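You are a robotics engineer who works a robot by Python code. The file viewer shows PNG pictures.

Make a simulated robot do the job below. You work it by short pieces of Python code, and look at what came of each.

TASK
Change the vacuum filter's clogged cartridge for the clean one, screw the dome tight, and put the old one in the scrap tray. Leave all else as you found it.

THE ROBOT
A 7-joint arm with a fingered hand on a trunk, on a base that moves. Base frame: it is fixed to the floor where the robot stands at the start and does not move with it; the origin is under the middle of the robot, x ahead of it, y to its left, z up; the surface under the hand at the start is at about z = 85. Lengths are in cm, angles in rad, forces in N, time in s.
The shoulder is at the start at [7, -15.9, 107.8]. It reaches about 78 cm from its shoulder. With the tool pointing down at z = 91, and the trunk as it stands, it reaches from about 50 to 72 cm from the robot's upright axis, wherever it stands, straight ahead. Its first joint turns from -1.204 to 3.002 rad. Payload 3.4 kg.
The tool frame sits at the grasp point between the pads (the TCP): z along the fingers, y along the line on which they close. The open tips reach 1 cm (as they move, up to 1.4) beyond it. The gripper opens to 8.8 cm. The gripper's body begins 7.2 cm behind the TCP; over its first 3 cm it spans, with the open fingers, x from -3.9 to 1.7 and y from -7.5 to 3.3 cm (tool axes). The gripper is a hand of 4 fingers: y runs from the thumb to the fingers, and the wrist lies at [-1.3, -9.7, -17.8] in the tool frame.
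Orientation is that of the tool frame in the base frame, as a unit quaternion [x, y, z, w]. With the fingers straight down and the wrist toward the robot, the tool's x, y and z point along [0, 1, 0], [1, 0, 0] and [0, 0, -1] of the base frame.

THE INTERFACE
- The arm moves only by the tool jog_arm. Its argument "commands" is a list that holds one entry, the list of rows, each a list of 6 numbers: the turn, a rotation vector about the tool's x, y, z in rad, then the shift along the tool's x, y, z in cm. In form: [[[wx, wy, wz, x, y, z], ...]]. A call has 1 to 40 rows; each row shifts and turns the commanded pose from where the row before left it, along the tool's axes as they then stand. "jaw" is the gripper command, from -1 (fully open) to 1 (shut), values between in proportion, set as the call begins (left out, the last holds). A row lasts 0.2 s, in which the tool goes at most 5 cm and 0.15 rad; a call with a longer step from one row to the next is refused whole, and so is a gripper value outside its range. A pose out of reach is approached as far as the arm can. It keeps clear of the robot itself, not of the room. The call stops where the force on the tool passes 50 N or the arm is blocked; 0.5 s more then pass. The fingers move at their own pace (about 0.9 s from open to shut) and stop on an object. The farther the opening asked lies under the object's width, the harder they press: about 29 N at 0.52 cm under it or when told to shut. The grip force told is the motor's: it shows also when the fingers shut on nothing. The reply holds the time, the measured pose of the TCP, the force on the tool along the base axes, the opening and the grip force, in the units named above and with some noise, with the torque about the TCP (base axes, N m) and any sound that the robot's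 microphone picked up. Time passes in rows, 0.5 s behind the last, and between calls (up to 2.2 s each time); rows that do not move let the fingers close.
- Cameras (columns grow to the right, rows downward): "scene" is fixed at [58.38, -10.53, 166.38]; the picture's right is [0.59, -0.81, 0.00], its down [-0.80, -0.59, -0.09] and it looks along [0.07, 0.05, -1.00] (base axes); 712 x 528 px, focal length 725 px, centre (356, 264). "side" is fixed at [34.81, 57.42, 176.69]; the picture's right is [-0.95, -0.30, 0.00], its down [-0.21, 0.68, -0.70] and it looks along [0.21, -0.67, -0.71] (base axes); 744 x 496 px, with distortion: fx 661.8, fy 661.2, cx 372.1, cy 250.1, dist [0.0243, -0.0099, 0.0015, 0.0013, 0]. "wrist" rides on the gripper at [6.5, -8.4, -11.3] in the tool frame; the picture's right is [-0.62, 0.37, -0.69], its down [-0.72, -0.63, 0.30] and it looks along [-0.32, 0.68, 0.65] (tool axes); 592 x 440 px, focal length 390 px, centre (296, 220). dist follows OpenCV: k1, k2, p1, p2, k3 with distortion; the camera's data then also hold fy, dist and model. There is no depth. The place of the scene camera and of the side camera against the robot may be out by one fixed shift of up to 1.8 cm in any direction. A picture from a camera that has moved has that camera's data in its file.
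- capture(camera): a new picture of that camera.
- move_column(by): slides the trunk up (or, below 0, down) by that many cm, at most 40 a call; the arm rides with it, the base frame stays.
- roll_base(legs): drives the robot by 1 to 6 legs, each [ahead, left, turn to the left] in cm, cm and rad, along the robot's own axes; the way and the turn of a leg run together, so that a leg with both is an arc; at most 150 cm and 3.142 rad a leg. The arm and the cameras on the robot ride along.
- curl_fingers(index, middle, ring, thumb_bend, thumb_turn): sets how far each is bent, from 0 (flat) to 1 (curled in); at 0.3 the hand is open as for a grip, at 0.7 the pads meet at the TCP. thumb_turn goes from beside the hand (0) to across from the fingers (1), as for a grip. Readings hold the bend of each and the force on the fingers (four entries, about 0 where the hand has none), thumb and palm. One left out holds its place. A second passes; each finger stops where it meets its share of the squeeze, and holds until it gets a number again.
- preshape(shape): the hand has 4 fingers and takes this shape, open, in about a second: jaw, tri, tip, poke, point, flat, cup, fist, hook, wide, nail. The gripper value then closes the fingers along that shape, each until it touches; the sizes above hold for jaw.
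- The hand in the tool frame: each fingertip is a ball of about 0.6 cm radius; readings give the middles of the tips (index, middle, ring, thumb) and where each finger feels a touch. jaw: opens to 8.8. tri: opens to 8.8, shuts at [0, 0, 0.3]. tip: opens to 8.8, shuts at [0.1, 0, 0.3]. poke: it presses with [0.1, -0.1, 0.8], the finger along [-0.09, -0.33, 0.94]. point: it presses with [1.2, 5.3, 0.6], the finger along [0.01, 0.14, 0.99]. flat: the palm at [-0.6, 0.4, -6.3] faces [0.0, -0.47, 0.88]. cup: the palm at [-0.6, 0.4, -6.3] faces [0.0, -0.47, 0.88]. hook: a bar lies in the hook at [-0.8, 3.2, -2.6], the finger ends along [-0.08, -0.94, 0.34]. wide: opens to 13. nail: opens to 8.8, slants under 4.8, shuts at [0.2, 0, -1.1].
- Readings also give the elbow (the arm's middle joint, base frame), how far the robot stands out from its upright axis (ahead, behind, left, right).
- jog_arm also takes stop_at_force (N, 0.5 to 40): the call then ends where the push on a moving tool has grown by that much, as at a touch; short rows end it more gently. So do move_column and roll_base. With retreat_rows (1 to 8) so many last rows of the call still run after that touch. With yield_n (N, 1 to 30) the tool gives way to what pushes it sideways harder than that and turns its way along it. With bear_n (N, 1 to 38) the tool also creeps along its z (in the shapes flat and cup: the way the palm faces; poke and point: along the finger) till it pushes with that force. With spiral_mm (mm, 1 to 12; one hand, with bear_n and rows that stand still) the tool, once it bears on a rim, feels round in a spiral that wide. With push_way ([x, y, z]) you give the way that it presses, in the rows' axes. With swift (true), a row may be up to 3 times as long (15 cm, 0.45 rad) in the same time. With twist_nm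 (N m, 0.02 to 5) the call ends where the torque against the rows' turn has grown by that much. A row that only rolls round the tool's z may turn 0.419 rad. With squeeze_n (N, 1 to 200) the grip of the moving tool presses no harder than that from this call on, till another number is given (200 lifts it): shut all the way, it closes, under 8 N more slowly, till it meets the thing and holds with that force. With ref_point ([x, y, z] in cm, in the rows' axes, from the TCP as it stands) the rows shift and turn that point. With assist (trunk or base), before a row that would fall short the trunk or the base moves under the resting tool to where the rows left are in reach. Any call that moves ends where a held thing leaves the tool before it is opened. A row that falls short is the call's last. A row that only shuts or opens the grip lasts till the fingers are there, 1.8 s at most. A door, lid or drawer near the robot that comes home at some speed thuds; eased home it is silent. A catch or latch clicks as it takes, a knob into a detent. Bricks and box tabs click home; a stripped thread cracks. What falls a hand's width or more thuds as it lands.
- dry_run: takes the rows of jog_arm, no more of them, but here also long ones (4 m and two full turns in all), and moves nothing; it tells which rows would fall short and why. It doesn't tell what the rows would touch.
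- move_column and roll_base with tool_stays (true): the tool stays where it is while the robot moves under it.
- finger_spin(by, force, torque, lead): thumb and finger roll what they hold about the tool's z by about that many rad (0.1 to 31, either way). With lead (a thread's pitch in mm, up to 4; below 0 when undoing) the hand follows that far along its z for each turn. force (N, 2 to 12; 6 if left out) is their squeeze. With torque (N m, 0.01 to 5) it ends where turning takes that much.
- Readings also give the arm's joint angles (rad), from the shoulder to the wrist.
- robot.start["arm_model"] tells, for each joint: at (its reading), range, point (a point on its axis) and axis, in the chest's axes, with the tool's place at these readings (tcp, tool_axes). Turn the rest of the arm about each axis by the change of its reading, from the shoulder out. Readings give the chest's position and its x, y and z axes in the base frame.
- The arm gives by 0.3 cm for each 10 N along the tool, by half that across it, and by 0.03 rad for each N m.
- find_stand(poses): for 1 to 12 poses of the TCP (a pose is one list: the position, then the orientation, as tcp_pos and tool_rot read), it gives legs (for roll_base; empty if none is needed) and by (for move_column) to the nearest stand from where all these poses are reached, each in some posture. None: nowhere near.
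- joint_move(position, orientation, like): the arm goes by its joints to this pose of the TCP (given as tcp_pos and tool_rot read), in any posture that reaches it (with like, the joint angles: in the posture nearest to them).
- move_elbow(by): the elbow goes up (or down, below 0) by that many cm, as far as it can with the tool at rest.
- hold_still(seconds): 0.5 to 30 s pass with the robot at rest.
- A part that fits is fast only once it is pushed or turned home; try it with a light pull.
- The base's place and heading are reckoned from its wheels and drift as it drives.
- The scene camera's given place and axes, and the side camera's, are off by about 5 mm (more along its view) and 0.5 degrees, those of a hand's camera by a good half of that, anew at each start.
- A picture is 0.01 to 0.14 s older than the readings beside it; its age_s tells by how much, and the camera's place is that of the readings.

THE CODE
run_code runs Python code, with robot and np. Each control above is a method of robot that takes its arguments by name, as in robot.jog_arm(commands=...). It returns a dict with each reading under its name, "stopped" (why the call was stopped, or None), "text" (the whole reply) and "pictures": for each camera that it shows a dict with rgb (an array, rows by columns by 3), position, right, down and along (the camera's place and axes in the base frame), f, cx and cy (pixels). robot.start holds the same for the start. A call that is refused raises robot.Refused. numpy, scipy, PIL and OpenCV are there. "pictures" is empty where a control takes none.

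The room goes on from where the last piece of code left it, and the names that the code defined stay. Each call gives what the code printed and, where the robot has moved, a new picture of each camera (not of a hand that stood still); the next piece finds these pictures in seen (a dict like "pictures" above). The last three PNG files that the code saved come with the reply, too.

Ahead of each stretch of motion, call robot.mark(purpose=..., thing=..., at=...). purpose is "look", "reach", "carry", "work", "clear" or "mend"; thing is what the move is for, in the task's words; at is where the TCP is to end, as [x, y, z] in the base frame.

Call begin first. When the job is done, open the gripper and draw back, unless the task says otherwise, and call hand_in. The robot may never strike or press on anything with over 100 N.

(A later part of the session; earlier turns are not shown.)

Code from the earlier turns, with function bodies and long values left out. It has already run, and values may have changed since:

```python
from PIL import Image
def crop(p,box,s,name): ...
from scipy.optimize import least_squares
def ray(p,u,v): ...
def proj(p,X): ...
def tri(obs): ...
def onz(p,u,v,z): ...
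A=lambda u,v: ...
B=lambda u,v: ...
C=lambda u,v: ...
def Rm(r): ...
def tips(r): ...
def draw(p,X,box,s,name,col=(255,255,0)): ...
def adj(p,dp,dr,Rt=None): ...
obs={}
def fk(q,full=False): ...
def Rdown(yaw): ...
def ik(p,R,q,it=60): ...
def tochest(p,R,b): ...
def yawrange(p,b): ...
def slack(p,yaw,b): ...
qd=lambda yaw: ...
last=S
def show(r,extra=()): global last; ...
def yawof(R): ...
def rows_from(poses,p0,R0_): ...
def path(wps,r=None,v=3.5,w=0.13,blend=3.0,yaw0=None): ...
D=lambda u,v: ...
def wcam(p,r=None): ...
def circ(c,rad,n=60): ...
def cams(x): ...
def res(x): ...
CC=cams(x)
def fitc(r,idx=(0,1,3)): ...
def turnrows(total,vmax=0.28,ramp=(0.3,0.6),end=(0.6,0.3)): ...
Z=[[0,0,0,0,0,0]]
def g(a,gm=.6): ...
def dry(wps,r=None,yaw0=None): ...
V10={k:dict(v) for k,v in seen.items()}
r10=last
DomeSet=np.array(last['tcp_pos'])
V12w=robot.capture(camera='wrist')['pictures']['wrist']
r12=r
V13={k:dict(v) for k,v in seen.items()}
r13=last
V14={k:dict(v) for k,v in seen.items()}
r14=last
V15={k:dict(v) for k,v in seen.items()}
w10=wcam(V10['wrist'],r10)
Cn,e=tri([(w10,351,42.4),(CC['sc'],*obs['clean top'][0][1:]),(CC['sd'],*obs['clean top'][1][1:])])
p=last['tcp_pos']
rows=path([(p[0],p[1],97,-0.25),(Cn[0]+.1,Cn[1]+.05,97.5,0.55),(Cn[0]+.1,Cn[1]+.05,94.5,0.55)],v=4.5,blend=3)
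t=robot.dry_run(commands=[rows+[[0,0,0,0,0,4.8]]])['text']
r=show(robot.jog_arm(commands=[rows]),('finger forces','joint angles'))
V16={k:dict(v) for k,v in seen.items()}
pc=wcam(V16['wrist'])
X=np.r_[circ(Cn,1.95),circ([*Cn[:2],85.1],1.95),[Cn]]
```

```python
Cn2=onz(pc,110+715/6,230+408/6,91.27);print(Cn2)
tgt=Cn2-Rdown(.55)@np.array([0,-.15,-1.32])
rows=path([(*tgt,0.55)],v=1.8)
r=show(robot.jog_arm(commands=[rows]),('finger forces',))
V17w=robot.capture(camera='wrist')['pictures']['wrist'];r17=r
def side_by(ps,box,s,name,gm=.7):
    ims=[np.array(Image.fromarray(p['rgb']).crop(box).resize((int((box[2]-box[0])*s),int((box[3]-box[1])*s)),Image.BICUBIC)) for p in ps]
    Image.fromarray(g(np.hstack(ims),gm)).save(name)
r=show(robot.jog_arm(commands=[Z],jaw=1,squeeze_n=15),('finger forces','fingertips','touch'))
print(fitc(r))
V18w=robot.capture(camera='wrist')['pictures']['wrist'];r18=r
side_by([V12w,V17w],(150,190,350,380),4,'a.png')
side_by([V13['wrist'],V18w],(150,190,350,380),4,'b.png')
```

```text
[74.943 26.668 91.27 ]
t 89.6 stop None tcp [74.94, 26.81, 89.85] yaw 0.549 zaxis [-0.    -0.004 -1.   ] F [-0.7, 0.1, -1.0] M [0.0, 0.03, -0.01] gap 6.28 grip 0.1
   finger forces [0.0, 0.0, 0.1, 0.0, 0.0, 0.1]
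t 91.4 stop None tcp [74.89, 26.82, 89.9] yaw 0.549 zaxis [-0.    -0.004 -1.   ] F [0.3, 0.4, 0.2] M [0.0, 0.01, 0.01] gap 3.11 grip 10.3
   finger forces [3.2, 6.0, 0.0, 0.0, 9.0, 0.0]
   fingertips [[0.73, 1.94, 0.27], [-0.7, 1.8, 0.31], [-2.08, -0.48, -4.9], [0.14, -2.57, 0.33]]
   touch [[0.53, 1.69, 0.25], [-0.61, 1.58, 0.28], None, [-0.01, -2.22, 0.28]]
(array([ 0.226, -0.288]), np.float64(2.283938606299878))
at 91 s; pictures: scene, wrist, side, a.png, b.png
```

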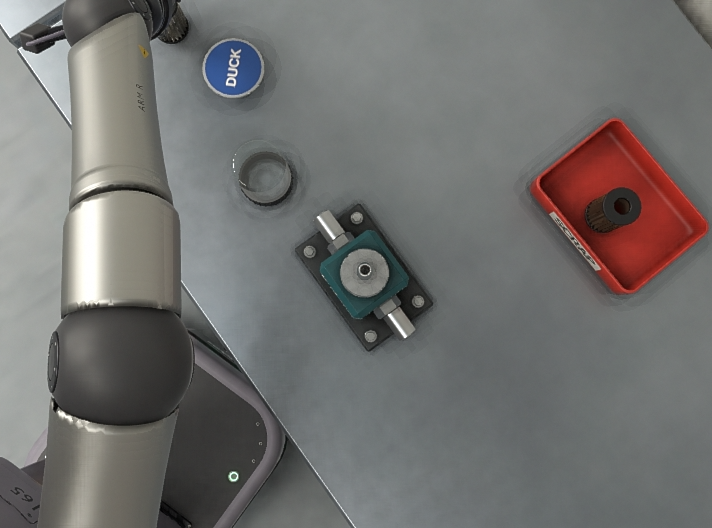

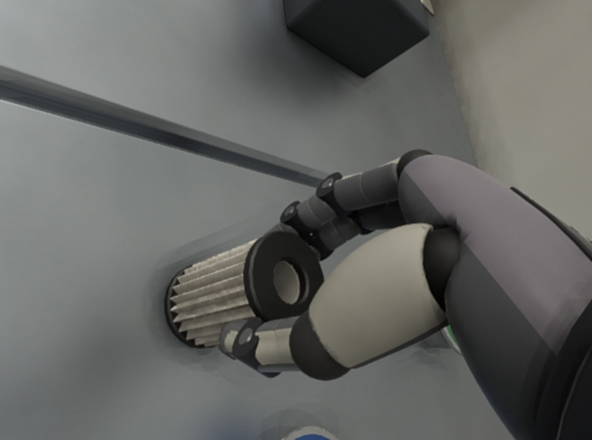

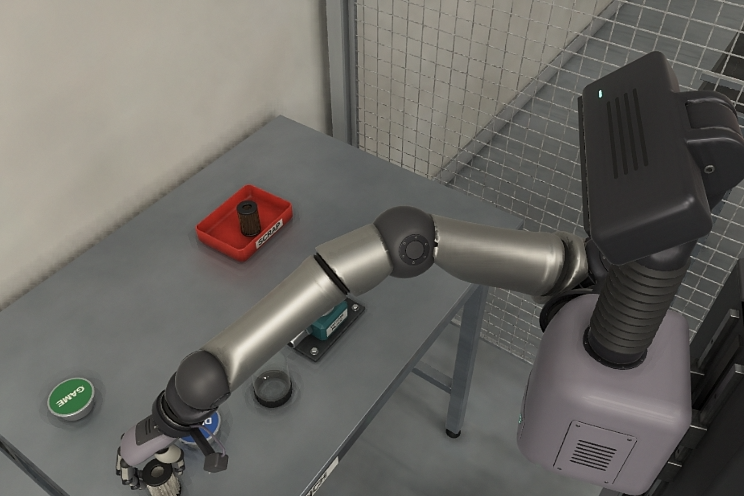

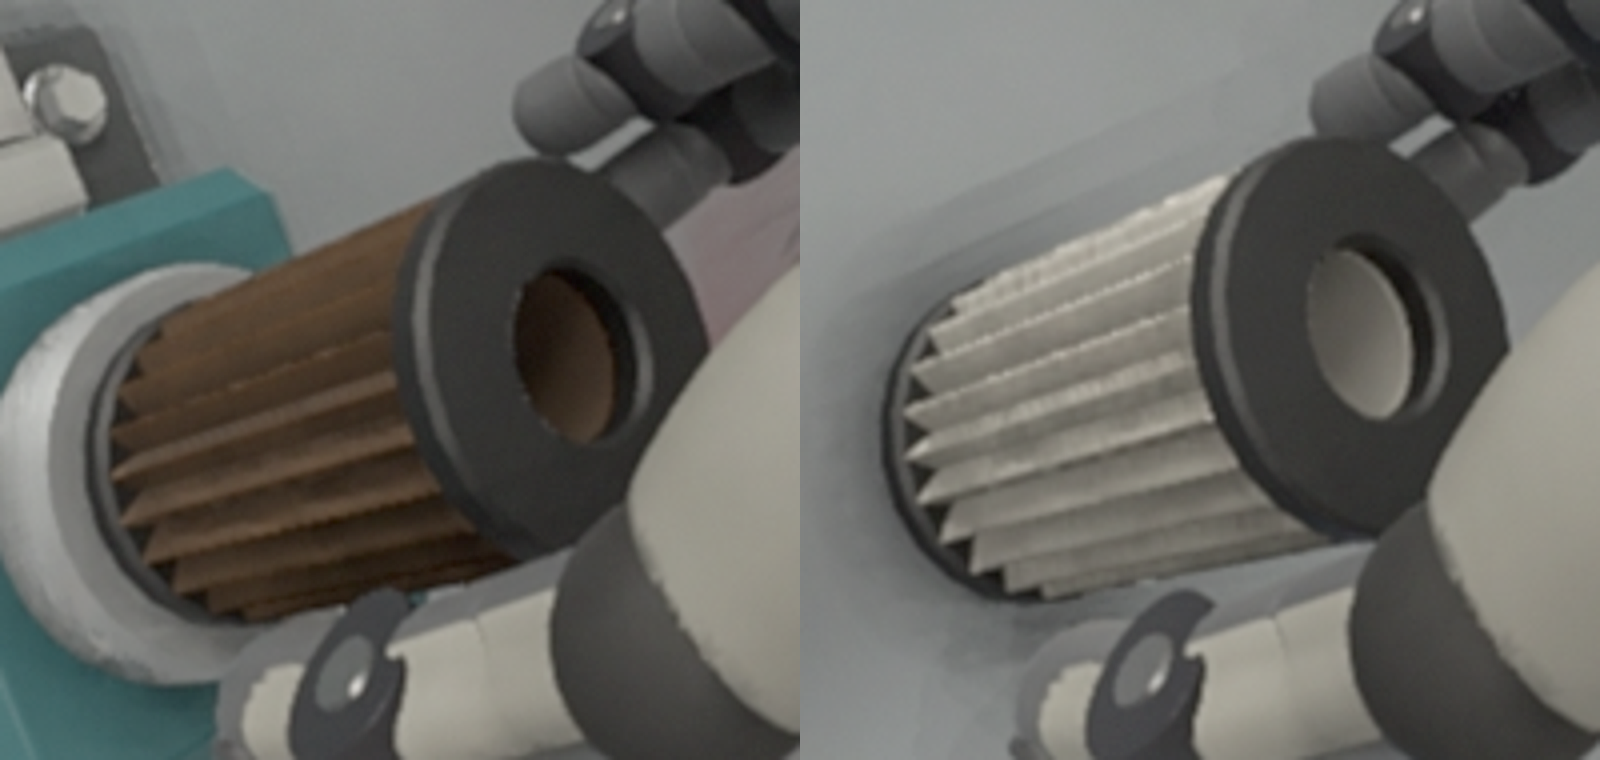

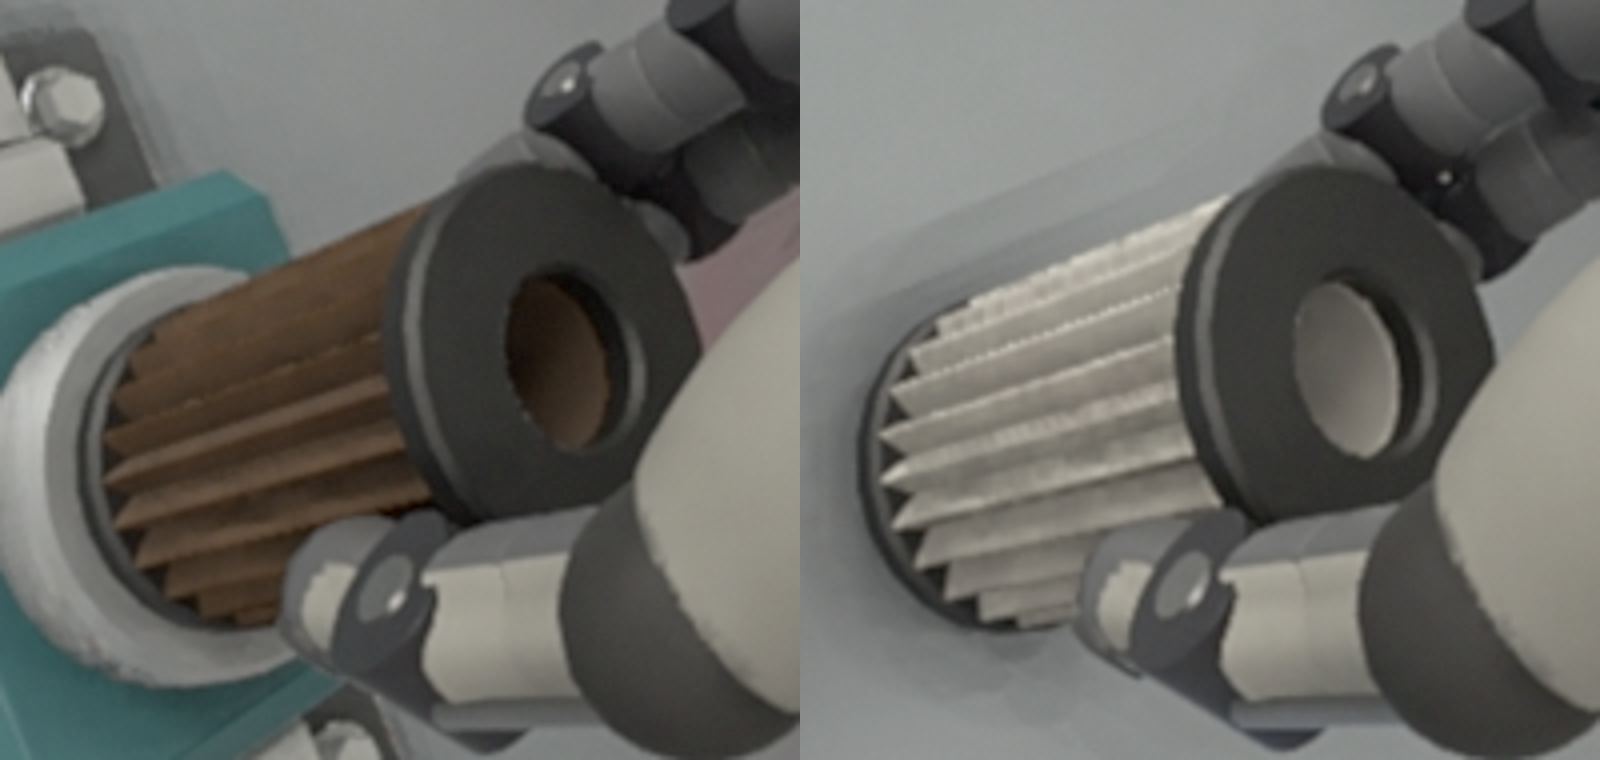

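```python
robot.mark(purpose='carry',thing='clean cartridge',at=[64.4,-7.8,96.1])
p=last['tcp_pos']
rows=path([(p[0],p[1],102,0.55),(64.4,-7.8,102.5,0.15),(64.4,-7.8,100.3,0.15)],v=3.6,blend=5)
t=robot.dry_run(commands=[rows+[[0,0,0,0,0,4.2]]])['text'];print(len(rows),t)
assert t.startswith('every')
r=show(robot.jog_arm(commands=[rows]),('finger forces','fingertips','joint angles'))
```

```text
16 every row is in reach
fingertips at the last pose, as now bent (base frame): [[66.4, -7.0, 95.8], [66.4, -8.4, 95.8], [64.4, -10.1, 101.0], [62.0, -8.2, 95.8]]
t 95.9 stop None tcp [64.57, -7.9, 100.39] yaw 0.153 zaxis [ 0.002  0.009 -1.   ] F [-0.2, -0.8, 0.3] M [0.03, 0.03, 0.0] gap 2.85 grip 15.1
   finger forces [5.5, 8.0, 0.0, 0.0, 13.2, 0.0]
   fingertips [[0.82, 1.87, 0.29], [-0.64, 1.77, 0.41], [-2.06, -0.48, -5.54], [0.04, -2.48, 0.25]]
   joint angles [2.941, 0.508, 0.237, 2.119, -1.14, -0.463, 0.761]
at 96 s; pictures: scene, wrist, side
```

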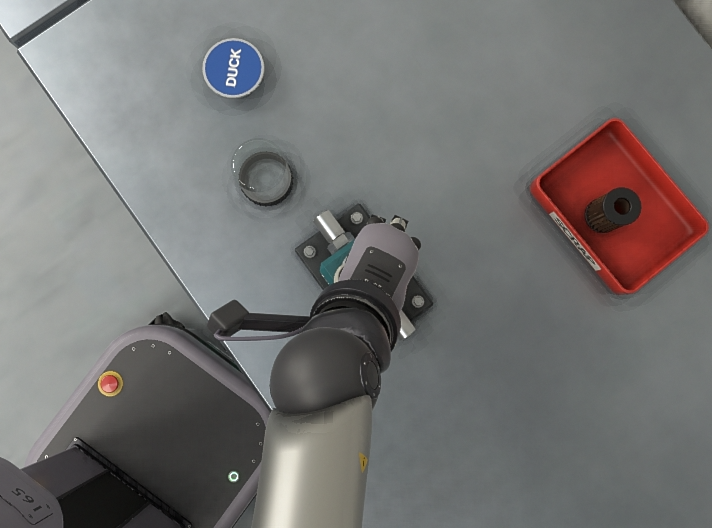

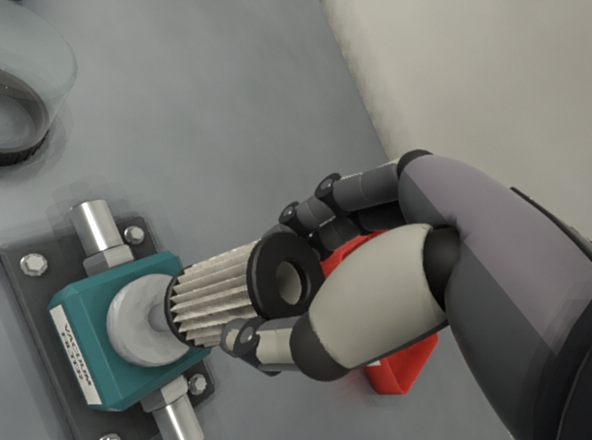

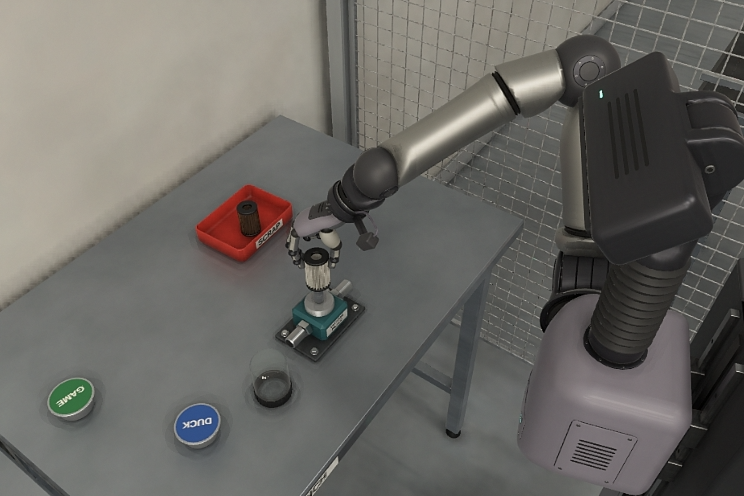

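```python
from scipy.ndimage import map_coordinates,gaussian_filter
V19={k:dict(v) for k,v in seen.items()};r19=last
def edgefit(pc,c,rad,angs,sign,win=5,free=(0,1),it=3):
    """fit a level circle; sign=+1: brighter outside. angs: range of image directions (deg, 0=right, 90=down)"""
    G=gaussian_filter(pc['rgb'].astype(float).mean(2),0.6)
    prm=np.r_[c,rad].astype(float)
    for k in range(it):
        X=circ(prm[:3],prm[3],120);uv=proj(pc,X);cen=proj(pc,prm[:3])[0]
        tg=np.roll(uv,-1,0)-np.roll(uv,1,0);n=np.c_[tg[:,1],-tg[:,0]];n/=np.linalg.norm(n,axis=1)[:,None]
        n*=np.sign(((uv-cen)*n).sum(1))[:,None]
        a=np.degrees(np.arctan2(n[:,1],n[:,0]))%360
        ok=np.zeros(len(a),bool)
        for lo,hi in angs: ok|=((a-lo)%360<=(hi-lo))
        s=np.arange(-win,win+.01,.1);E=[]
        for i in np.where(ok)[0]:
            q=uv[i]+s[:,None]*n[i]-0.5
            pr=map_coordinates(G,[q[:,1],q[:,0]],order=3,mode='nearest')
            d=np.gradient(pr)*sign if sign else np.abs(np.gradient(pr))
            E.append(uv[i]+s[np.argmax(d)]*n[i])
        E=np.array(E)
        def f(z):
            pp=prm.copy();pp[list(free)]=z
            Y=np.array([onz(pc,u,v,pp[2]) for u,v in E])
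            return (np.linalg.norm(Y[:,:2]-pp[:2],axis=1)-pp[3])/0.03
        so=least_squares(f,prm[list(free)],loss='cauchy');prm[list(free)]=so.x
        win=max(2,win*.6)
    return prm,float(np.median(np.abs(so.fun))*.03)
Ax=np.array([64.19,-7.85])
for nm,pw,rr in(('old seated',V13['wrist'],r13),('old lifted',V14['wrist'],r14),('new',V19['wrist'],r19)):
    pc=wcam(pw,rr)
    print(nm,'neck foot',edgefit(pc,[*Ax,89.6],2.5,[(110,230)],-1))
    zb=rr['tcp_pos'][2]-(4.95 if nm!='new' else 4.88)
    print('   cart foot',edgefit(pc,[*Ax,zb+.05],1.95,[(110,235)],1),' top',edgefit(pc,[*Ax,zb+6.2],1.95,[(150,230)],1))
pc=wcam(V19['wrist'],r19);zb=r19['tcp_pos'][2]-4.88
draw(pc,np.r_[circ([*Ax,zb],1.95),circ([*Ax,zb+6.24],1.95),circ([*Ax,91.19],2.5),circ([*Ax,89.6],2.5)],(90,210,340,390),4.5,'a.png')
draw(CC['sd'],np.r_[circ([*Ax,zb],1.95),circ([*Ax,zb+6.24],1.95),circ([*Ax,91.19],2.5)],(290,240,350,325),11,'b.png')
```

```text
old seated neck foot (array([64.061, -7.724, 89.6  ,  2.5  ]), 0.04009261590981028)
   cart foot (array([64.411, -7.921, 91.24 ,  1.95 ]), 0.008012818645274589)  top (array([64.18 , -7.752, 97.39 ,  1.95 ]), 0.01673054384337902)
old lifted neck foot (array([64.44 , -8.031, 89.6  ,  2.5  ]), 0.005676489823077668)
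   cart foot (array([64.217, -8.098, 97.47 ,  1.95 ]), 0.00836064321238117)  top (array([ 64.256,  -8.017, 103.62 ,   1.95 ]), 0.0061830700386209525)
new neck foot (array([63.813, -8.312, 89.6  ,  2.5  ]), 0.05350273579027043)
   cart foot (array([64.377, -7.869, 95.56 ,  1.95 ]), 0.01353188817095552)  top (array([ 64.231,  -7.973, 101.71 ,   1.95 ]), 0.0030454628644873694)
at 96 s; pictures: a.png, b.png
```

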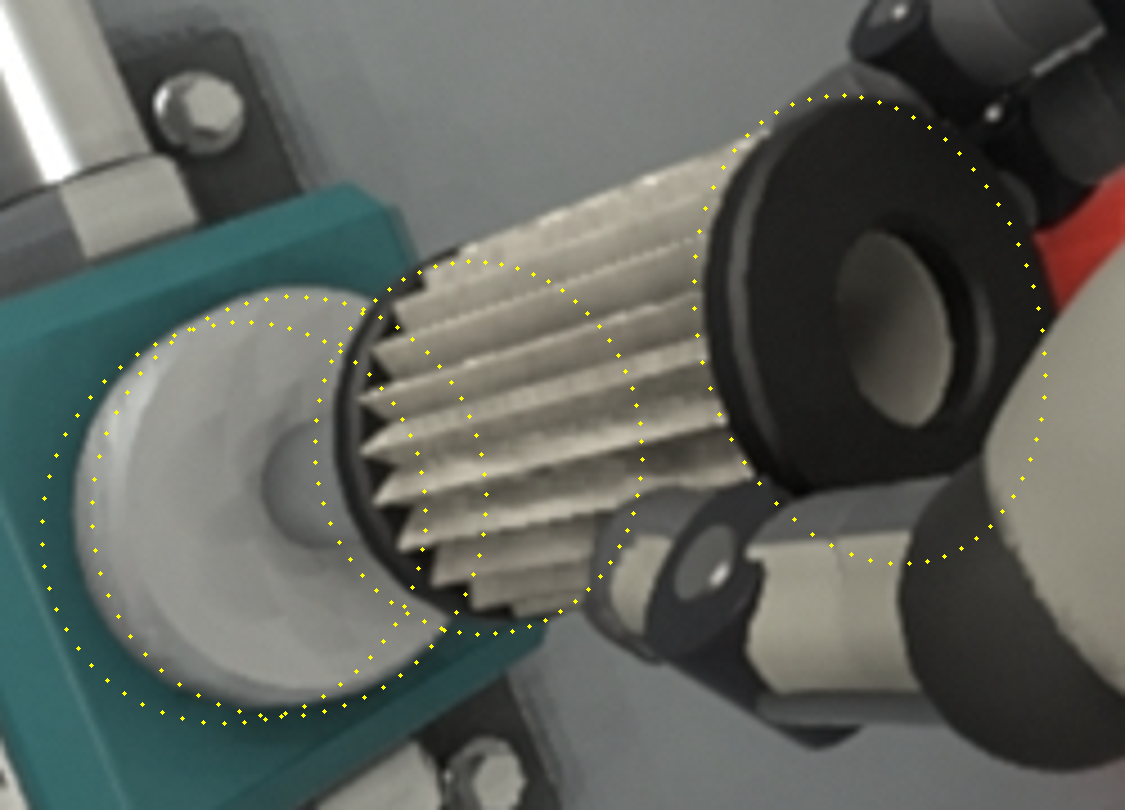

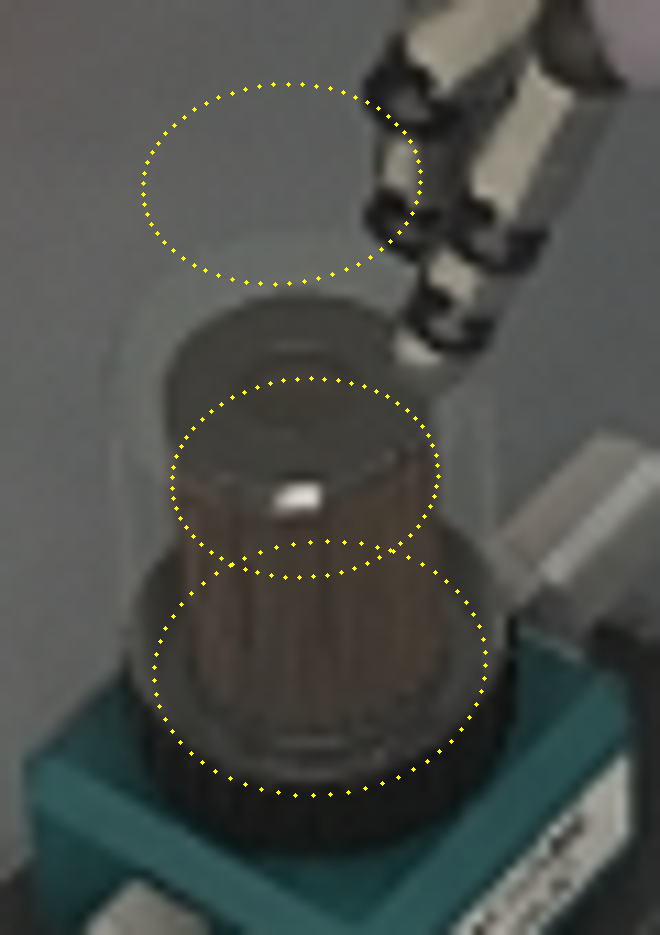

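```python
def fixed(n,V): 
    q=dict(CC[n]);q['rgb']=V['side' if n=='sd' else 'scene']['rgb'];return q
for nm,pw,rr in(('old seated',V13['wrist'],r13),('old seated, open',V12w,r12),('old lifted',V14['wrist'],r14),('new',V19['wrist'],r19)):
    pc=wcam(pw,rr)
    a=edgefit(pc,[64.4,-8.0,89.6],2.5,[(115,215)],-1,win=8)
    zb=rr['tcp_pos'][2]-(4.95 if nm!='new' else 4.88)
    b=edgefit(pc,[64.35,-7.95,zb+.05],1.95,[(110,235)],1)
    print(nm,'neck foot',a,'cart foot',b,'diff',b[0][:2]-a[0][:2])
zb=r19['tcp_pos'][2]-4.88
draw(fixed('sd',V19),np.r_[circ([*Ax,zb],1.95,30),circ([*Ax,zb+6.24],1.95,30),circ([*Ax,91.19],2.5,30)],(290,240,350,325),11,'b.png')
zb=r14['tcp_pos'][2]-4.95
draw(fixed('sd',V14),np.r_[circ([*Ax,zb],1.95,30),circ([*Ax,zb+6.24],1.95,30),circ([*Ax,91.19],2.5,30)],(290,230,350,315),11,'a.png')
```

```text
old seated neck foot (array([64.625, -8.015, 89.6  ,  2.5  ]), 0.006288991415297929) cart foot (array([64.411, -7.921, 91.24 ,  1.95 ]), 0.00788171373254798) diff [-0.214  0.094]
old seated, open neck foot (array([64.641, -8.025, 89.6  ,  2.5  ]), 0.006952518940618546) cart foot (array([64.5  , -7.953, 91.21 ,  1.95 ]), 0.009055447462221533) diff [-0.141  0.073]
old lifted neck foot (array([64.438, -8.035, 89.6  ,  2.5  ]), 0.005410209149122824) cart foot (array([64.216, -8.097, 97.47 ,  1.95 ]), 0.008360154722585) diff [-0.222 -0.062]
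new neck foot (array([64.602, -7.931, 89.6  ,  2.5  ]), 0.006034449703345768) cart foot (array([64.377, -7.869, 95.56 ,  1.95 ]), 0.013665660938734892) diff [-0.226  0.063]
at 96 s; pictures: b.png, a.png
```

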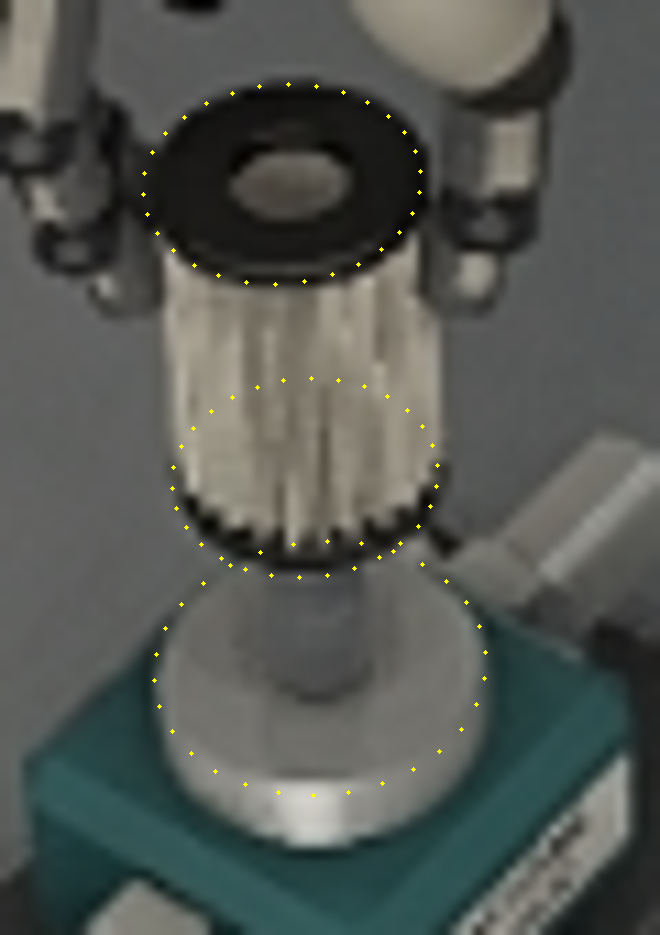

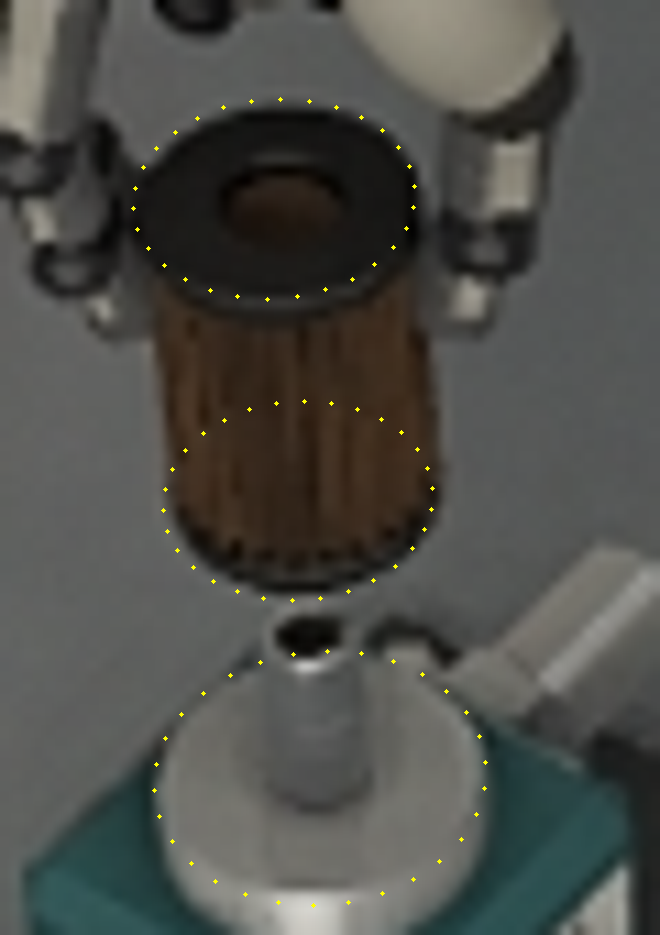

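```python
p=np.array(last['tcp_pos'])
rows=path([(p[0]+.02,p[1]-.1,95.6,0.15)],v=0.4)
r=show(robot.jog_arm(commands=[rows],stop_at_force=5),('finger forces','fingertips'))
V20w=robot.capture(camera='wrist')['pictures']['wrist'];r20=r
side_by([V13['wrist'],V20w],(130,190,350,390),3.6,'b.png')
```

```text
t 99.3 stop stopped in row 14: the force on the tool changed by as much as was asked; the commanded pose now lies on the row's line, as far along as the tool got tcp [64.48, -7.93, 96.14] yaw 0.153 zaxis [ 0.    -0.006 -1.   ] F [2.1, 2.7, 0.6] M [0.0, -0.05, -0.02] gap 2.89 grip 15.4
   finger forces [7.2, 10.0, 0.0, 0.0, 13.4, 0.0]
   fingertips [[0.69, 2.02, 0.39], [-0.7, 1.78, 0.33], [-2.06, -0.48, -5.54], [0.03, -2.54, 0.21]]
at 99 s; pictures: scene, wrist, side, b.png
```

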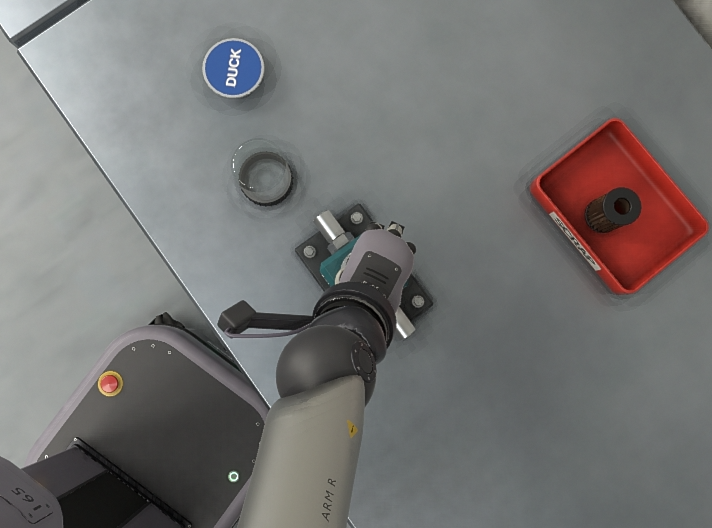

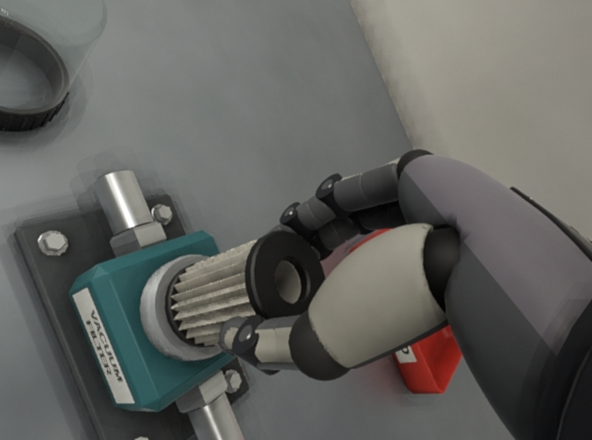

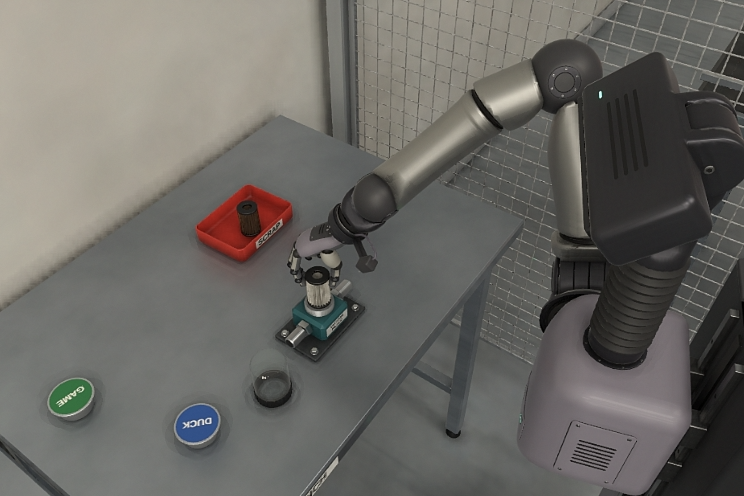

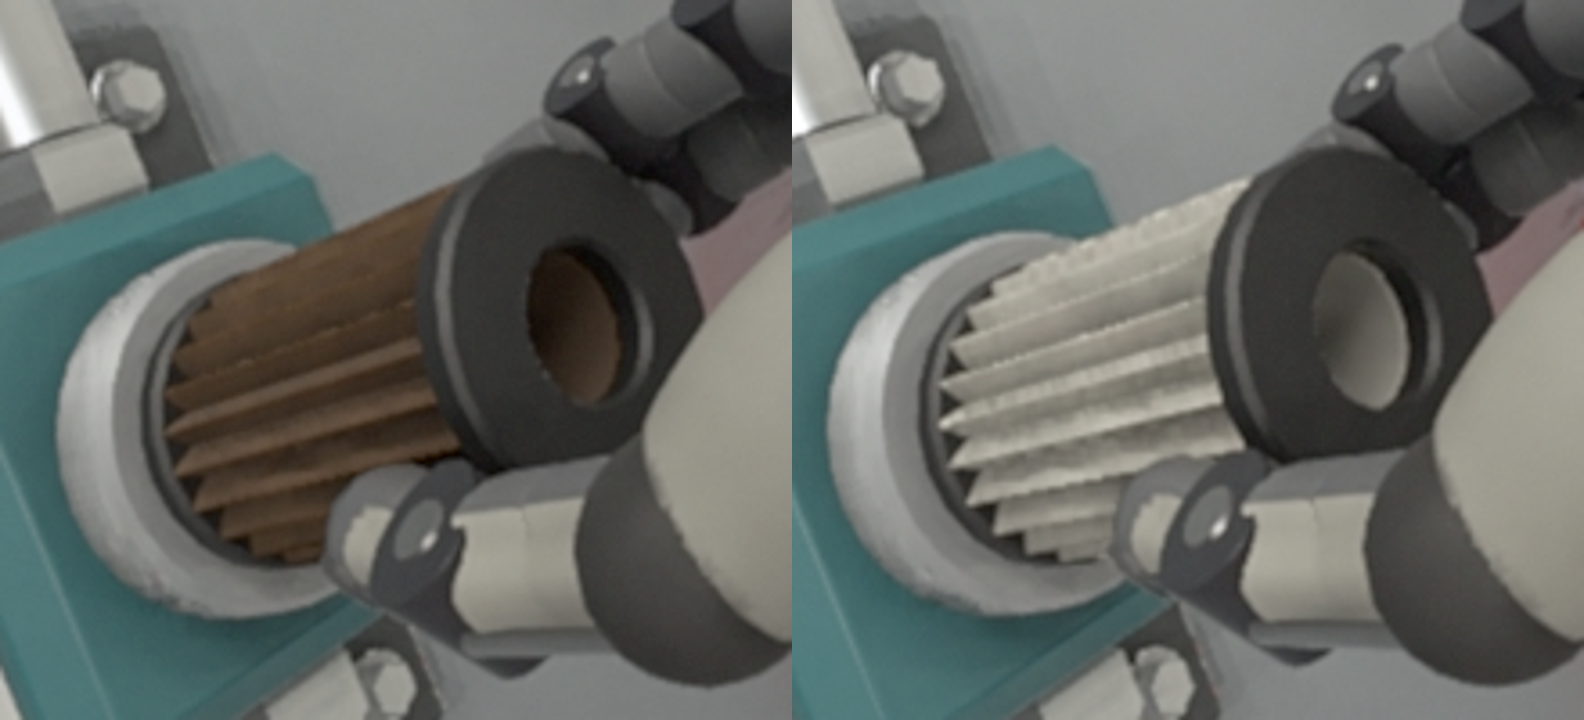

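```python
robot.mark(purpose='clear',thing='clean cartridge',at=[64.4,-7.9,101])
r=show(robot.jog_arm(commands=[Z],jaw=-0.85),('finger forces',))
V21w=robot.capture(camera='wrist')['pictures']['wrist'];r21=r
robot.mark(purpose='reach',thing='dome',at=[float(a) for a in DomeSet])
p=last['tcp_pos']
rows=path([(p[0],p[1],101.5,0.2),(DomeSet[0],DomeSet[1],101.5,1.0),(DomeSet[0],DomeSet[1],91.72,1.0)],v=3.2,blend=3)
t=robot.dry_run(commands=[rows])['text'];print(len(rows),t)
assert t.startswith('every')
r=show(robot.jog_arm(commands=[rows]),('finger forces','joint angles'))
V22w=robot.capture(camera='wrist')['pictures']['wrist']
side_by([V12w,V21w],(130,190,350,390),3.6,'b.png')
side_by([V10['wrist'],V22w],(110,180,370,400),3,'a.png')
```

```text
t 100.8 stop None tcp [64.57, -8.04, 96.01] yaw 0.153 zaxis [-0.001 -0.007 -1.   ] F [-0.1, -0.4, 0.1] M [0.01, 0.0, 0.01] gap 8.05 grip 0.1
   finger forces [0.0, 0.0, 0.0, 0.0, 0.1, 0.1]
13 every row is in reach
fingertips at the last pose, as now bent (base frame): [[69.2, 11.7, 91.5], [70.3, 10.9, 91.4], [68.6, 5.7, 96.5], [64.6, 3.5, 91.6]]
t 104.1 stop None tcp [67.32, 7.47, 91.82] yaw 0.993 zaxis [-0.002  0.001 -1.   ] F [0.4, 0.3, -0.6] M [0.03, 0.01, 0.0] gap 8.06 grip 0.1
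   finger forces [0.0, 0.1, 0.1, 0.0, 0.1, 0.0]
   joint angles [2.239, 0.504, 0.778, 1.801, -0.948, -0.447, -0.134]
at 104 s; pictures: scene, wrist, side, b.png, a.png
```

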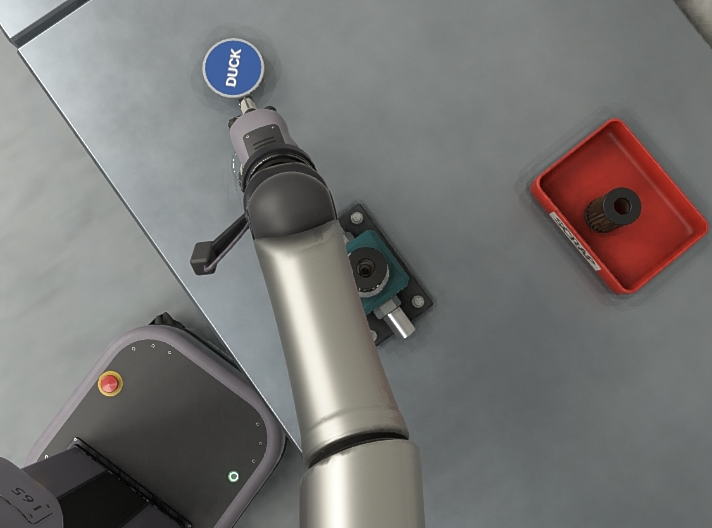

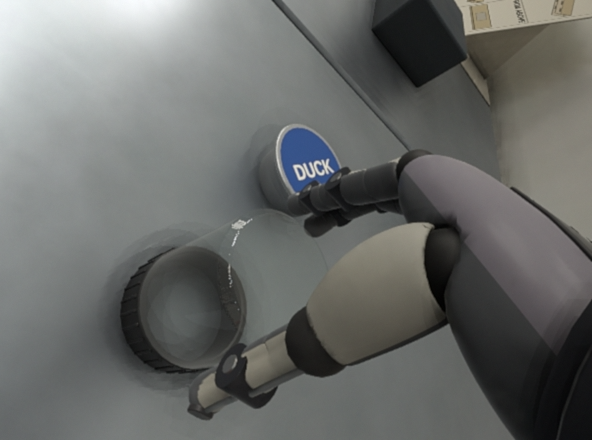

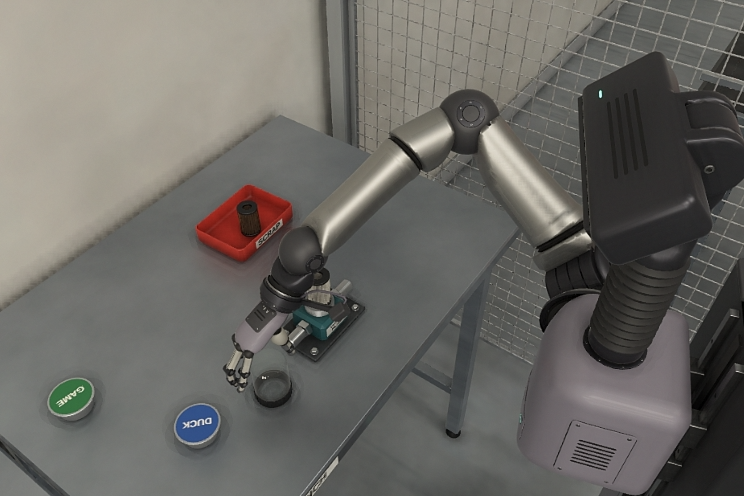

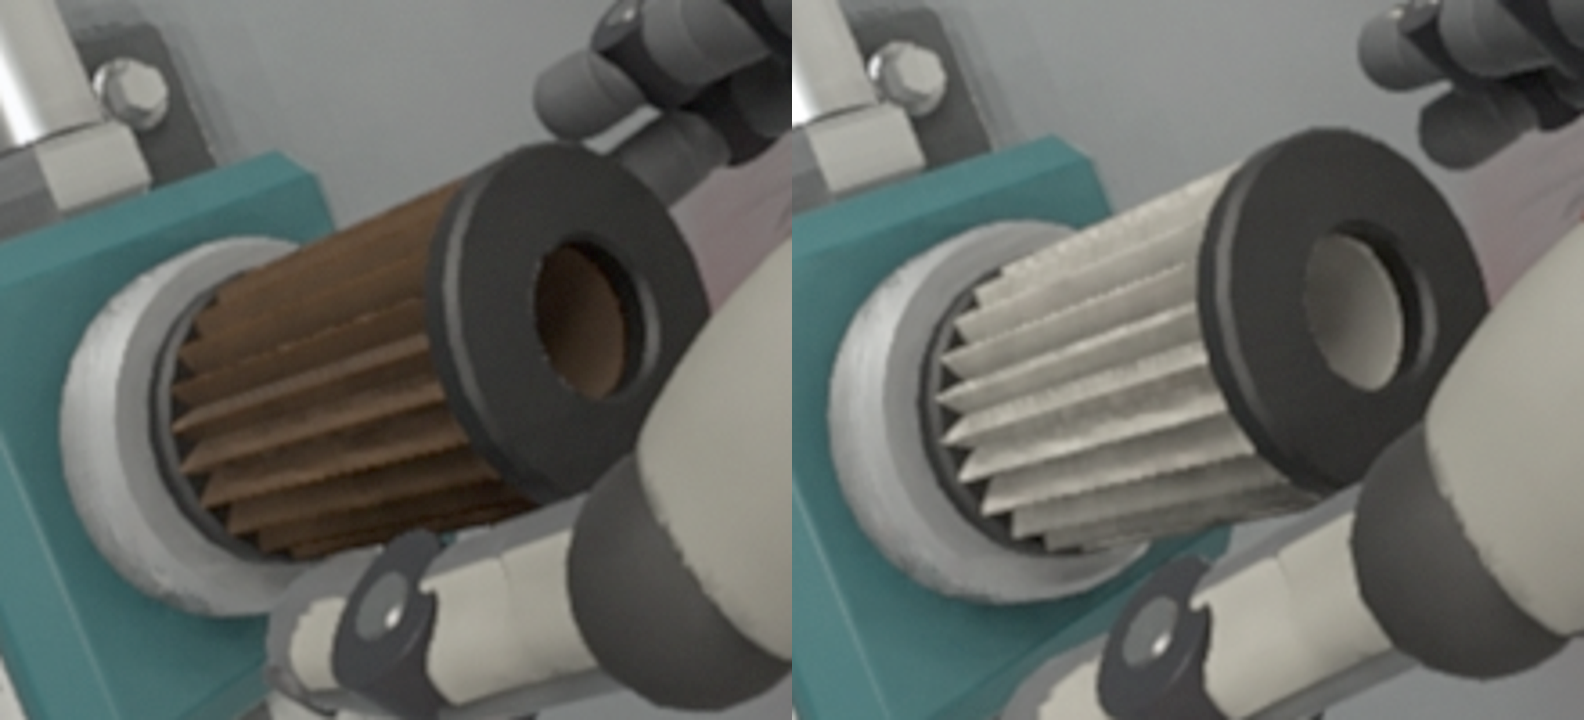

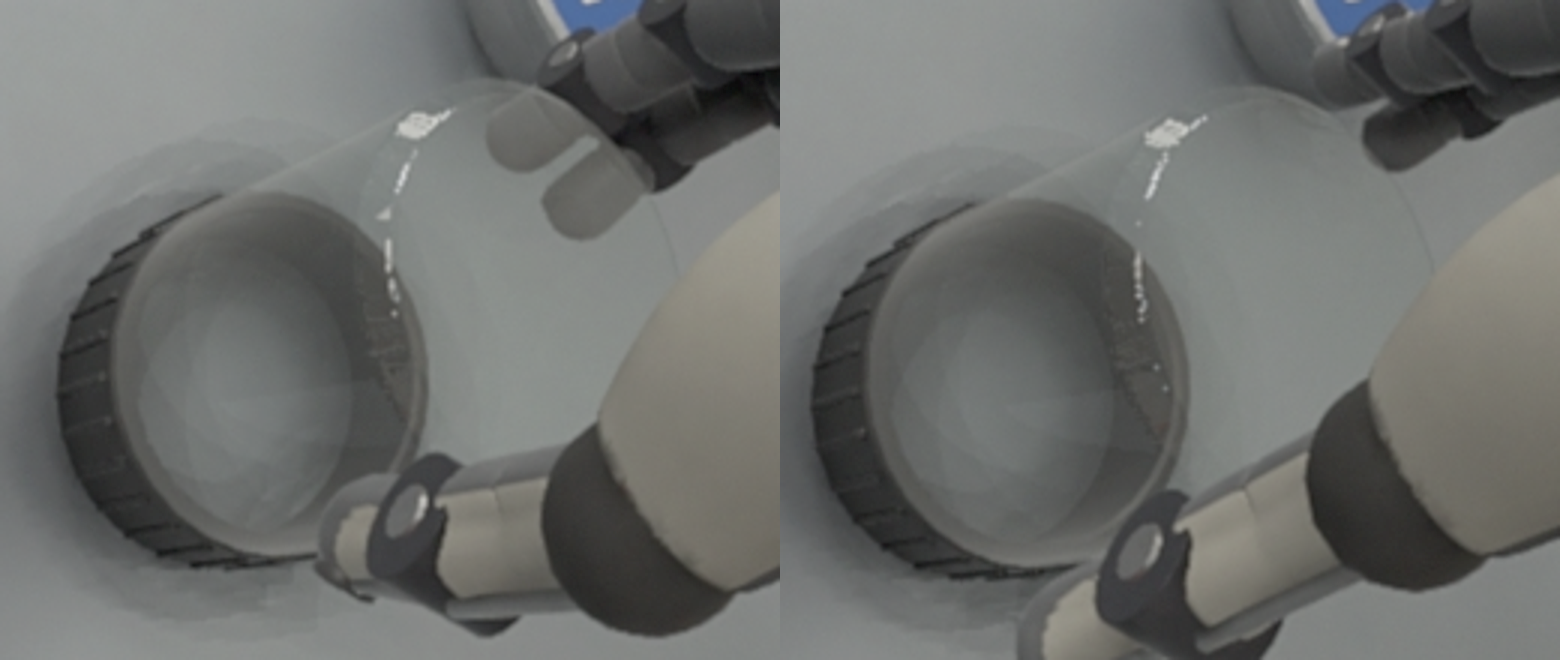

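```python
r22=last
def intool(r,X): return Rm(r).T@(np.array(X)-r['tcp_pos'])
a=edgefit(wcam(V10['wrist'],r10),[67.1,7.3,85.05],3.05,[(100,245)],1,win=7,free=(0,1,3));print(a,intool(r10,a[0][:3]))
b=edgefit(wcam(V22w,r22),[67.1,7.3,85.05],a[0][3],[(100,245)],1,win=7);print(b,intool(r22,b[0][:3]))
d=intool(r22,b[0][:3])-intool(r10,a[0][:3]);print(d)
assert np.linalg.norm(d)<0.6
r=show(robot.jog_arm(commands=[[[0,0,0,*map(float,d)]]+Z],jaw=1,squeeze_n=200),('finger forces','fingertips','touch'))
```

```text
(array([66.943,  7.517, 85.05 ,  2.943]), 0.006556118355102392) [ 0.232 -0.017  6.599]
(array([66.99 ,  7.213, 85.05 ,  2.943]), 0.00938136489803254) [ 0.123 -0.392  6.77 ]
[-0.109 -0.375  0.171]
t 105.0 stop None tcp [67.26, 7.08, 91.62] yaw 0.993 zaxis [-0.002  0.001 -1.   ] F [0.3, -0.5, -0.2] M [-0.01, 0.03, -0.01] gap 5.73 grip 0.0
   finger forces [0.1, 0.1, 0.0, 0.1, 0.3, 0.0]
   fingertips [[0.65, 3.49, 0.27], [-0.62, 3.56, 0.35], [-2.14, -0.56, -4.69], [0.01, -3.46, 0.2]]
   touch None
at 105 s; pictures: scene, wrist, side
```

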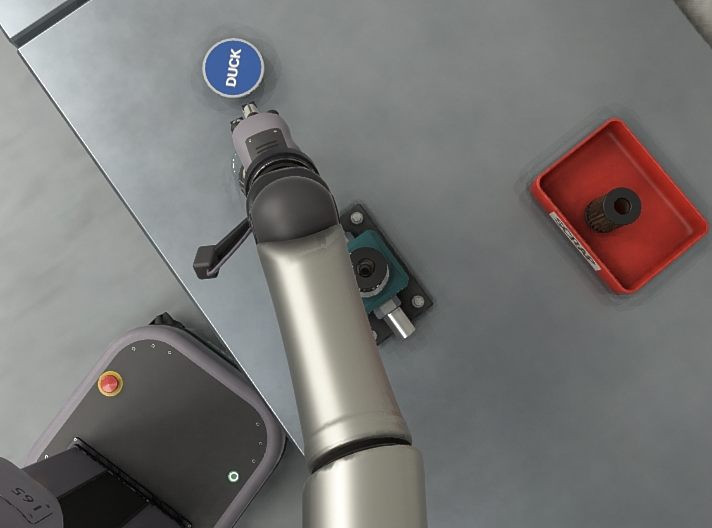

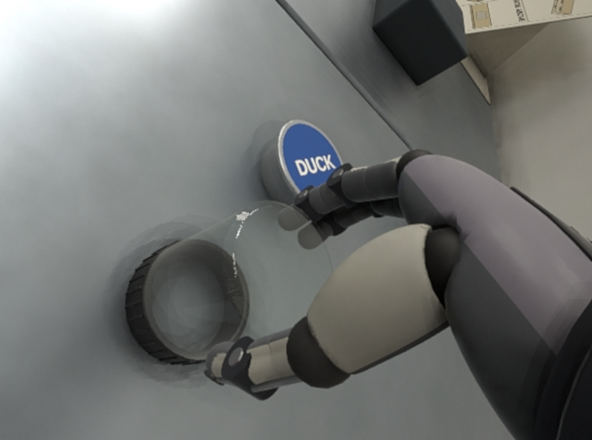

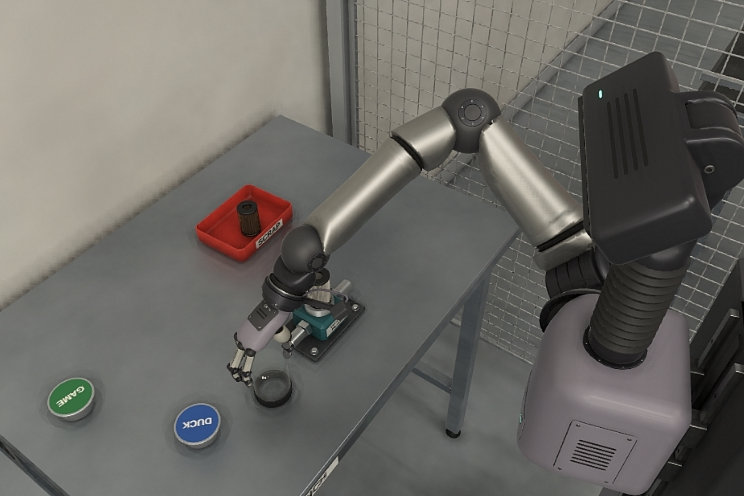

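```python
r=show(robot.jog_arm(commands=[Z],jaw=1),('finger forces','fingertips','touch'))
assert r['grasp_force']>25
V23w=robot.capture(camera='wrist')['pictures']['wrist'];r23=r
robot.mark(purpose='carry',thing='dome',at=[64.3,-7.7,97.3])
p=last['tcp_pos']
rows=path([(p[0],p[1],106.5,1.3),(64.25,-7.65,106.5,2.3),(64.25,-7.65,105.3,2.4)],v=3.5,w=.14,blend=4)
t=robot.dry_run(commands=[rows+[[0,0,-.25,0,0,8]]+[[0,0,1.0,0,0,0]]*5])['text'];print(len(rows),t)
assert t.startswith('every')
r=show(robot.jog_arm(commands=[rows]),('finger forces','fingertips','joint angles'))
```

```text
t 105.8 stop None tcp [67.27, 7.08, 91.62] yaw 0.991 zaxis [-0.002  0.001 -1.   ] F [0.1, 0.6, 0.6] M [-0.01, 0.0, -0.02] gap 4.96 grip 28.9
   finger forces [9.6, 9.0, 0.1, 0.0, 18.9, 0.1]
   fingertips [[0.77, 3.15, 0.34], [-0.66, 3.06, 0.28], [-2.03, -0.63, -4.91], [0.06, -3.18, 0.26]]
   touch [[0.68, 2.94, 0.29], [-0.63, 2.64, 0.39], None, [-0.02, -2.82, 0.27]]
14 every row is in reach
fingertips at the last pose, as now bent (base frame): [[62.5, -10.6, 97.0], [61.5, -9.4, 97.0], [63.0, -5.9, 102.2], [66.3, -5.5, 97.0]]
t 109.8 stop None tcp [64.07, -7.85, 105.43] yaw 2.407 zaxis [-0.002  0.004 -1.   ] F [-0.3, -0.6, -0.2] M [0.02, 0.0, 0.04] gap 4.12 grip 28.6
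   finger forces [14.7, 12.8, 0.1, 0.1, 28.1, 0.0]
   fingertips [[0.77, 3.15, 0.34], [-0.77, 2.9, 0.27], [-2.07, -0.38, -5.55], [-0.09, -3.11, 0.28]]
   joint angles [2.032, 0.668, 1.309, 1.18, -0.606, -1.908, -1.751]
at 110 s; pictures: scene, wrist, side
```

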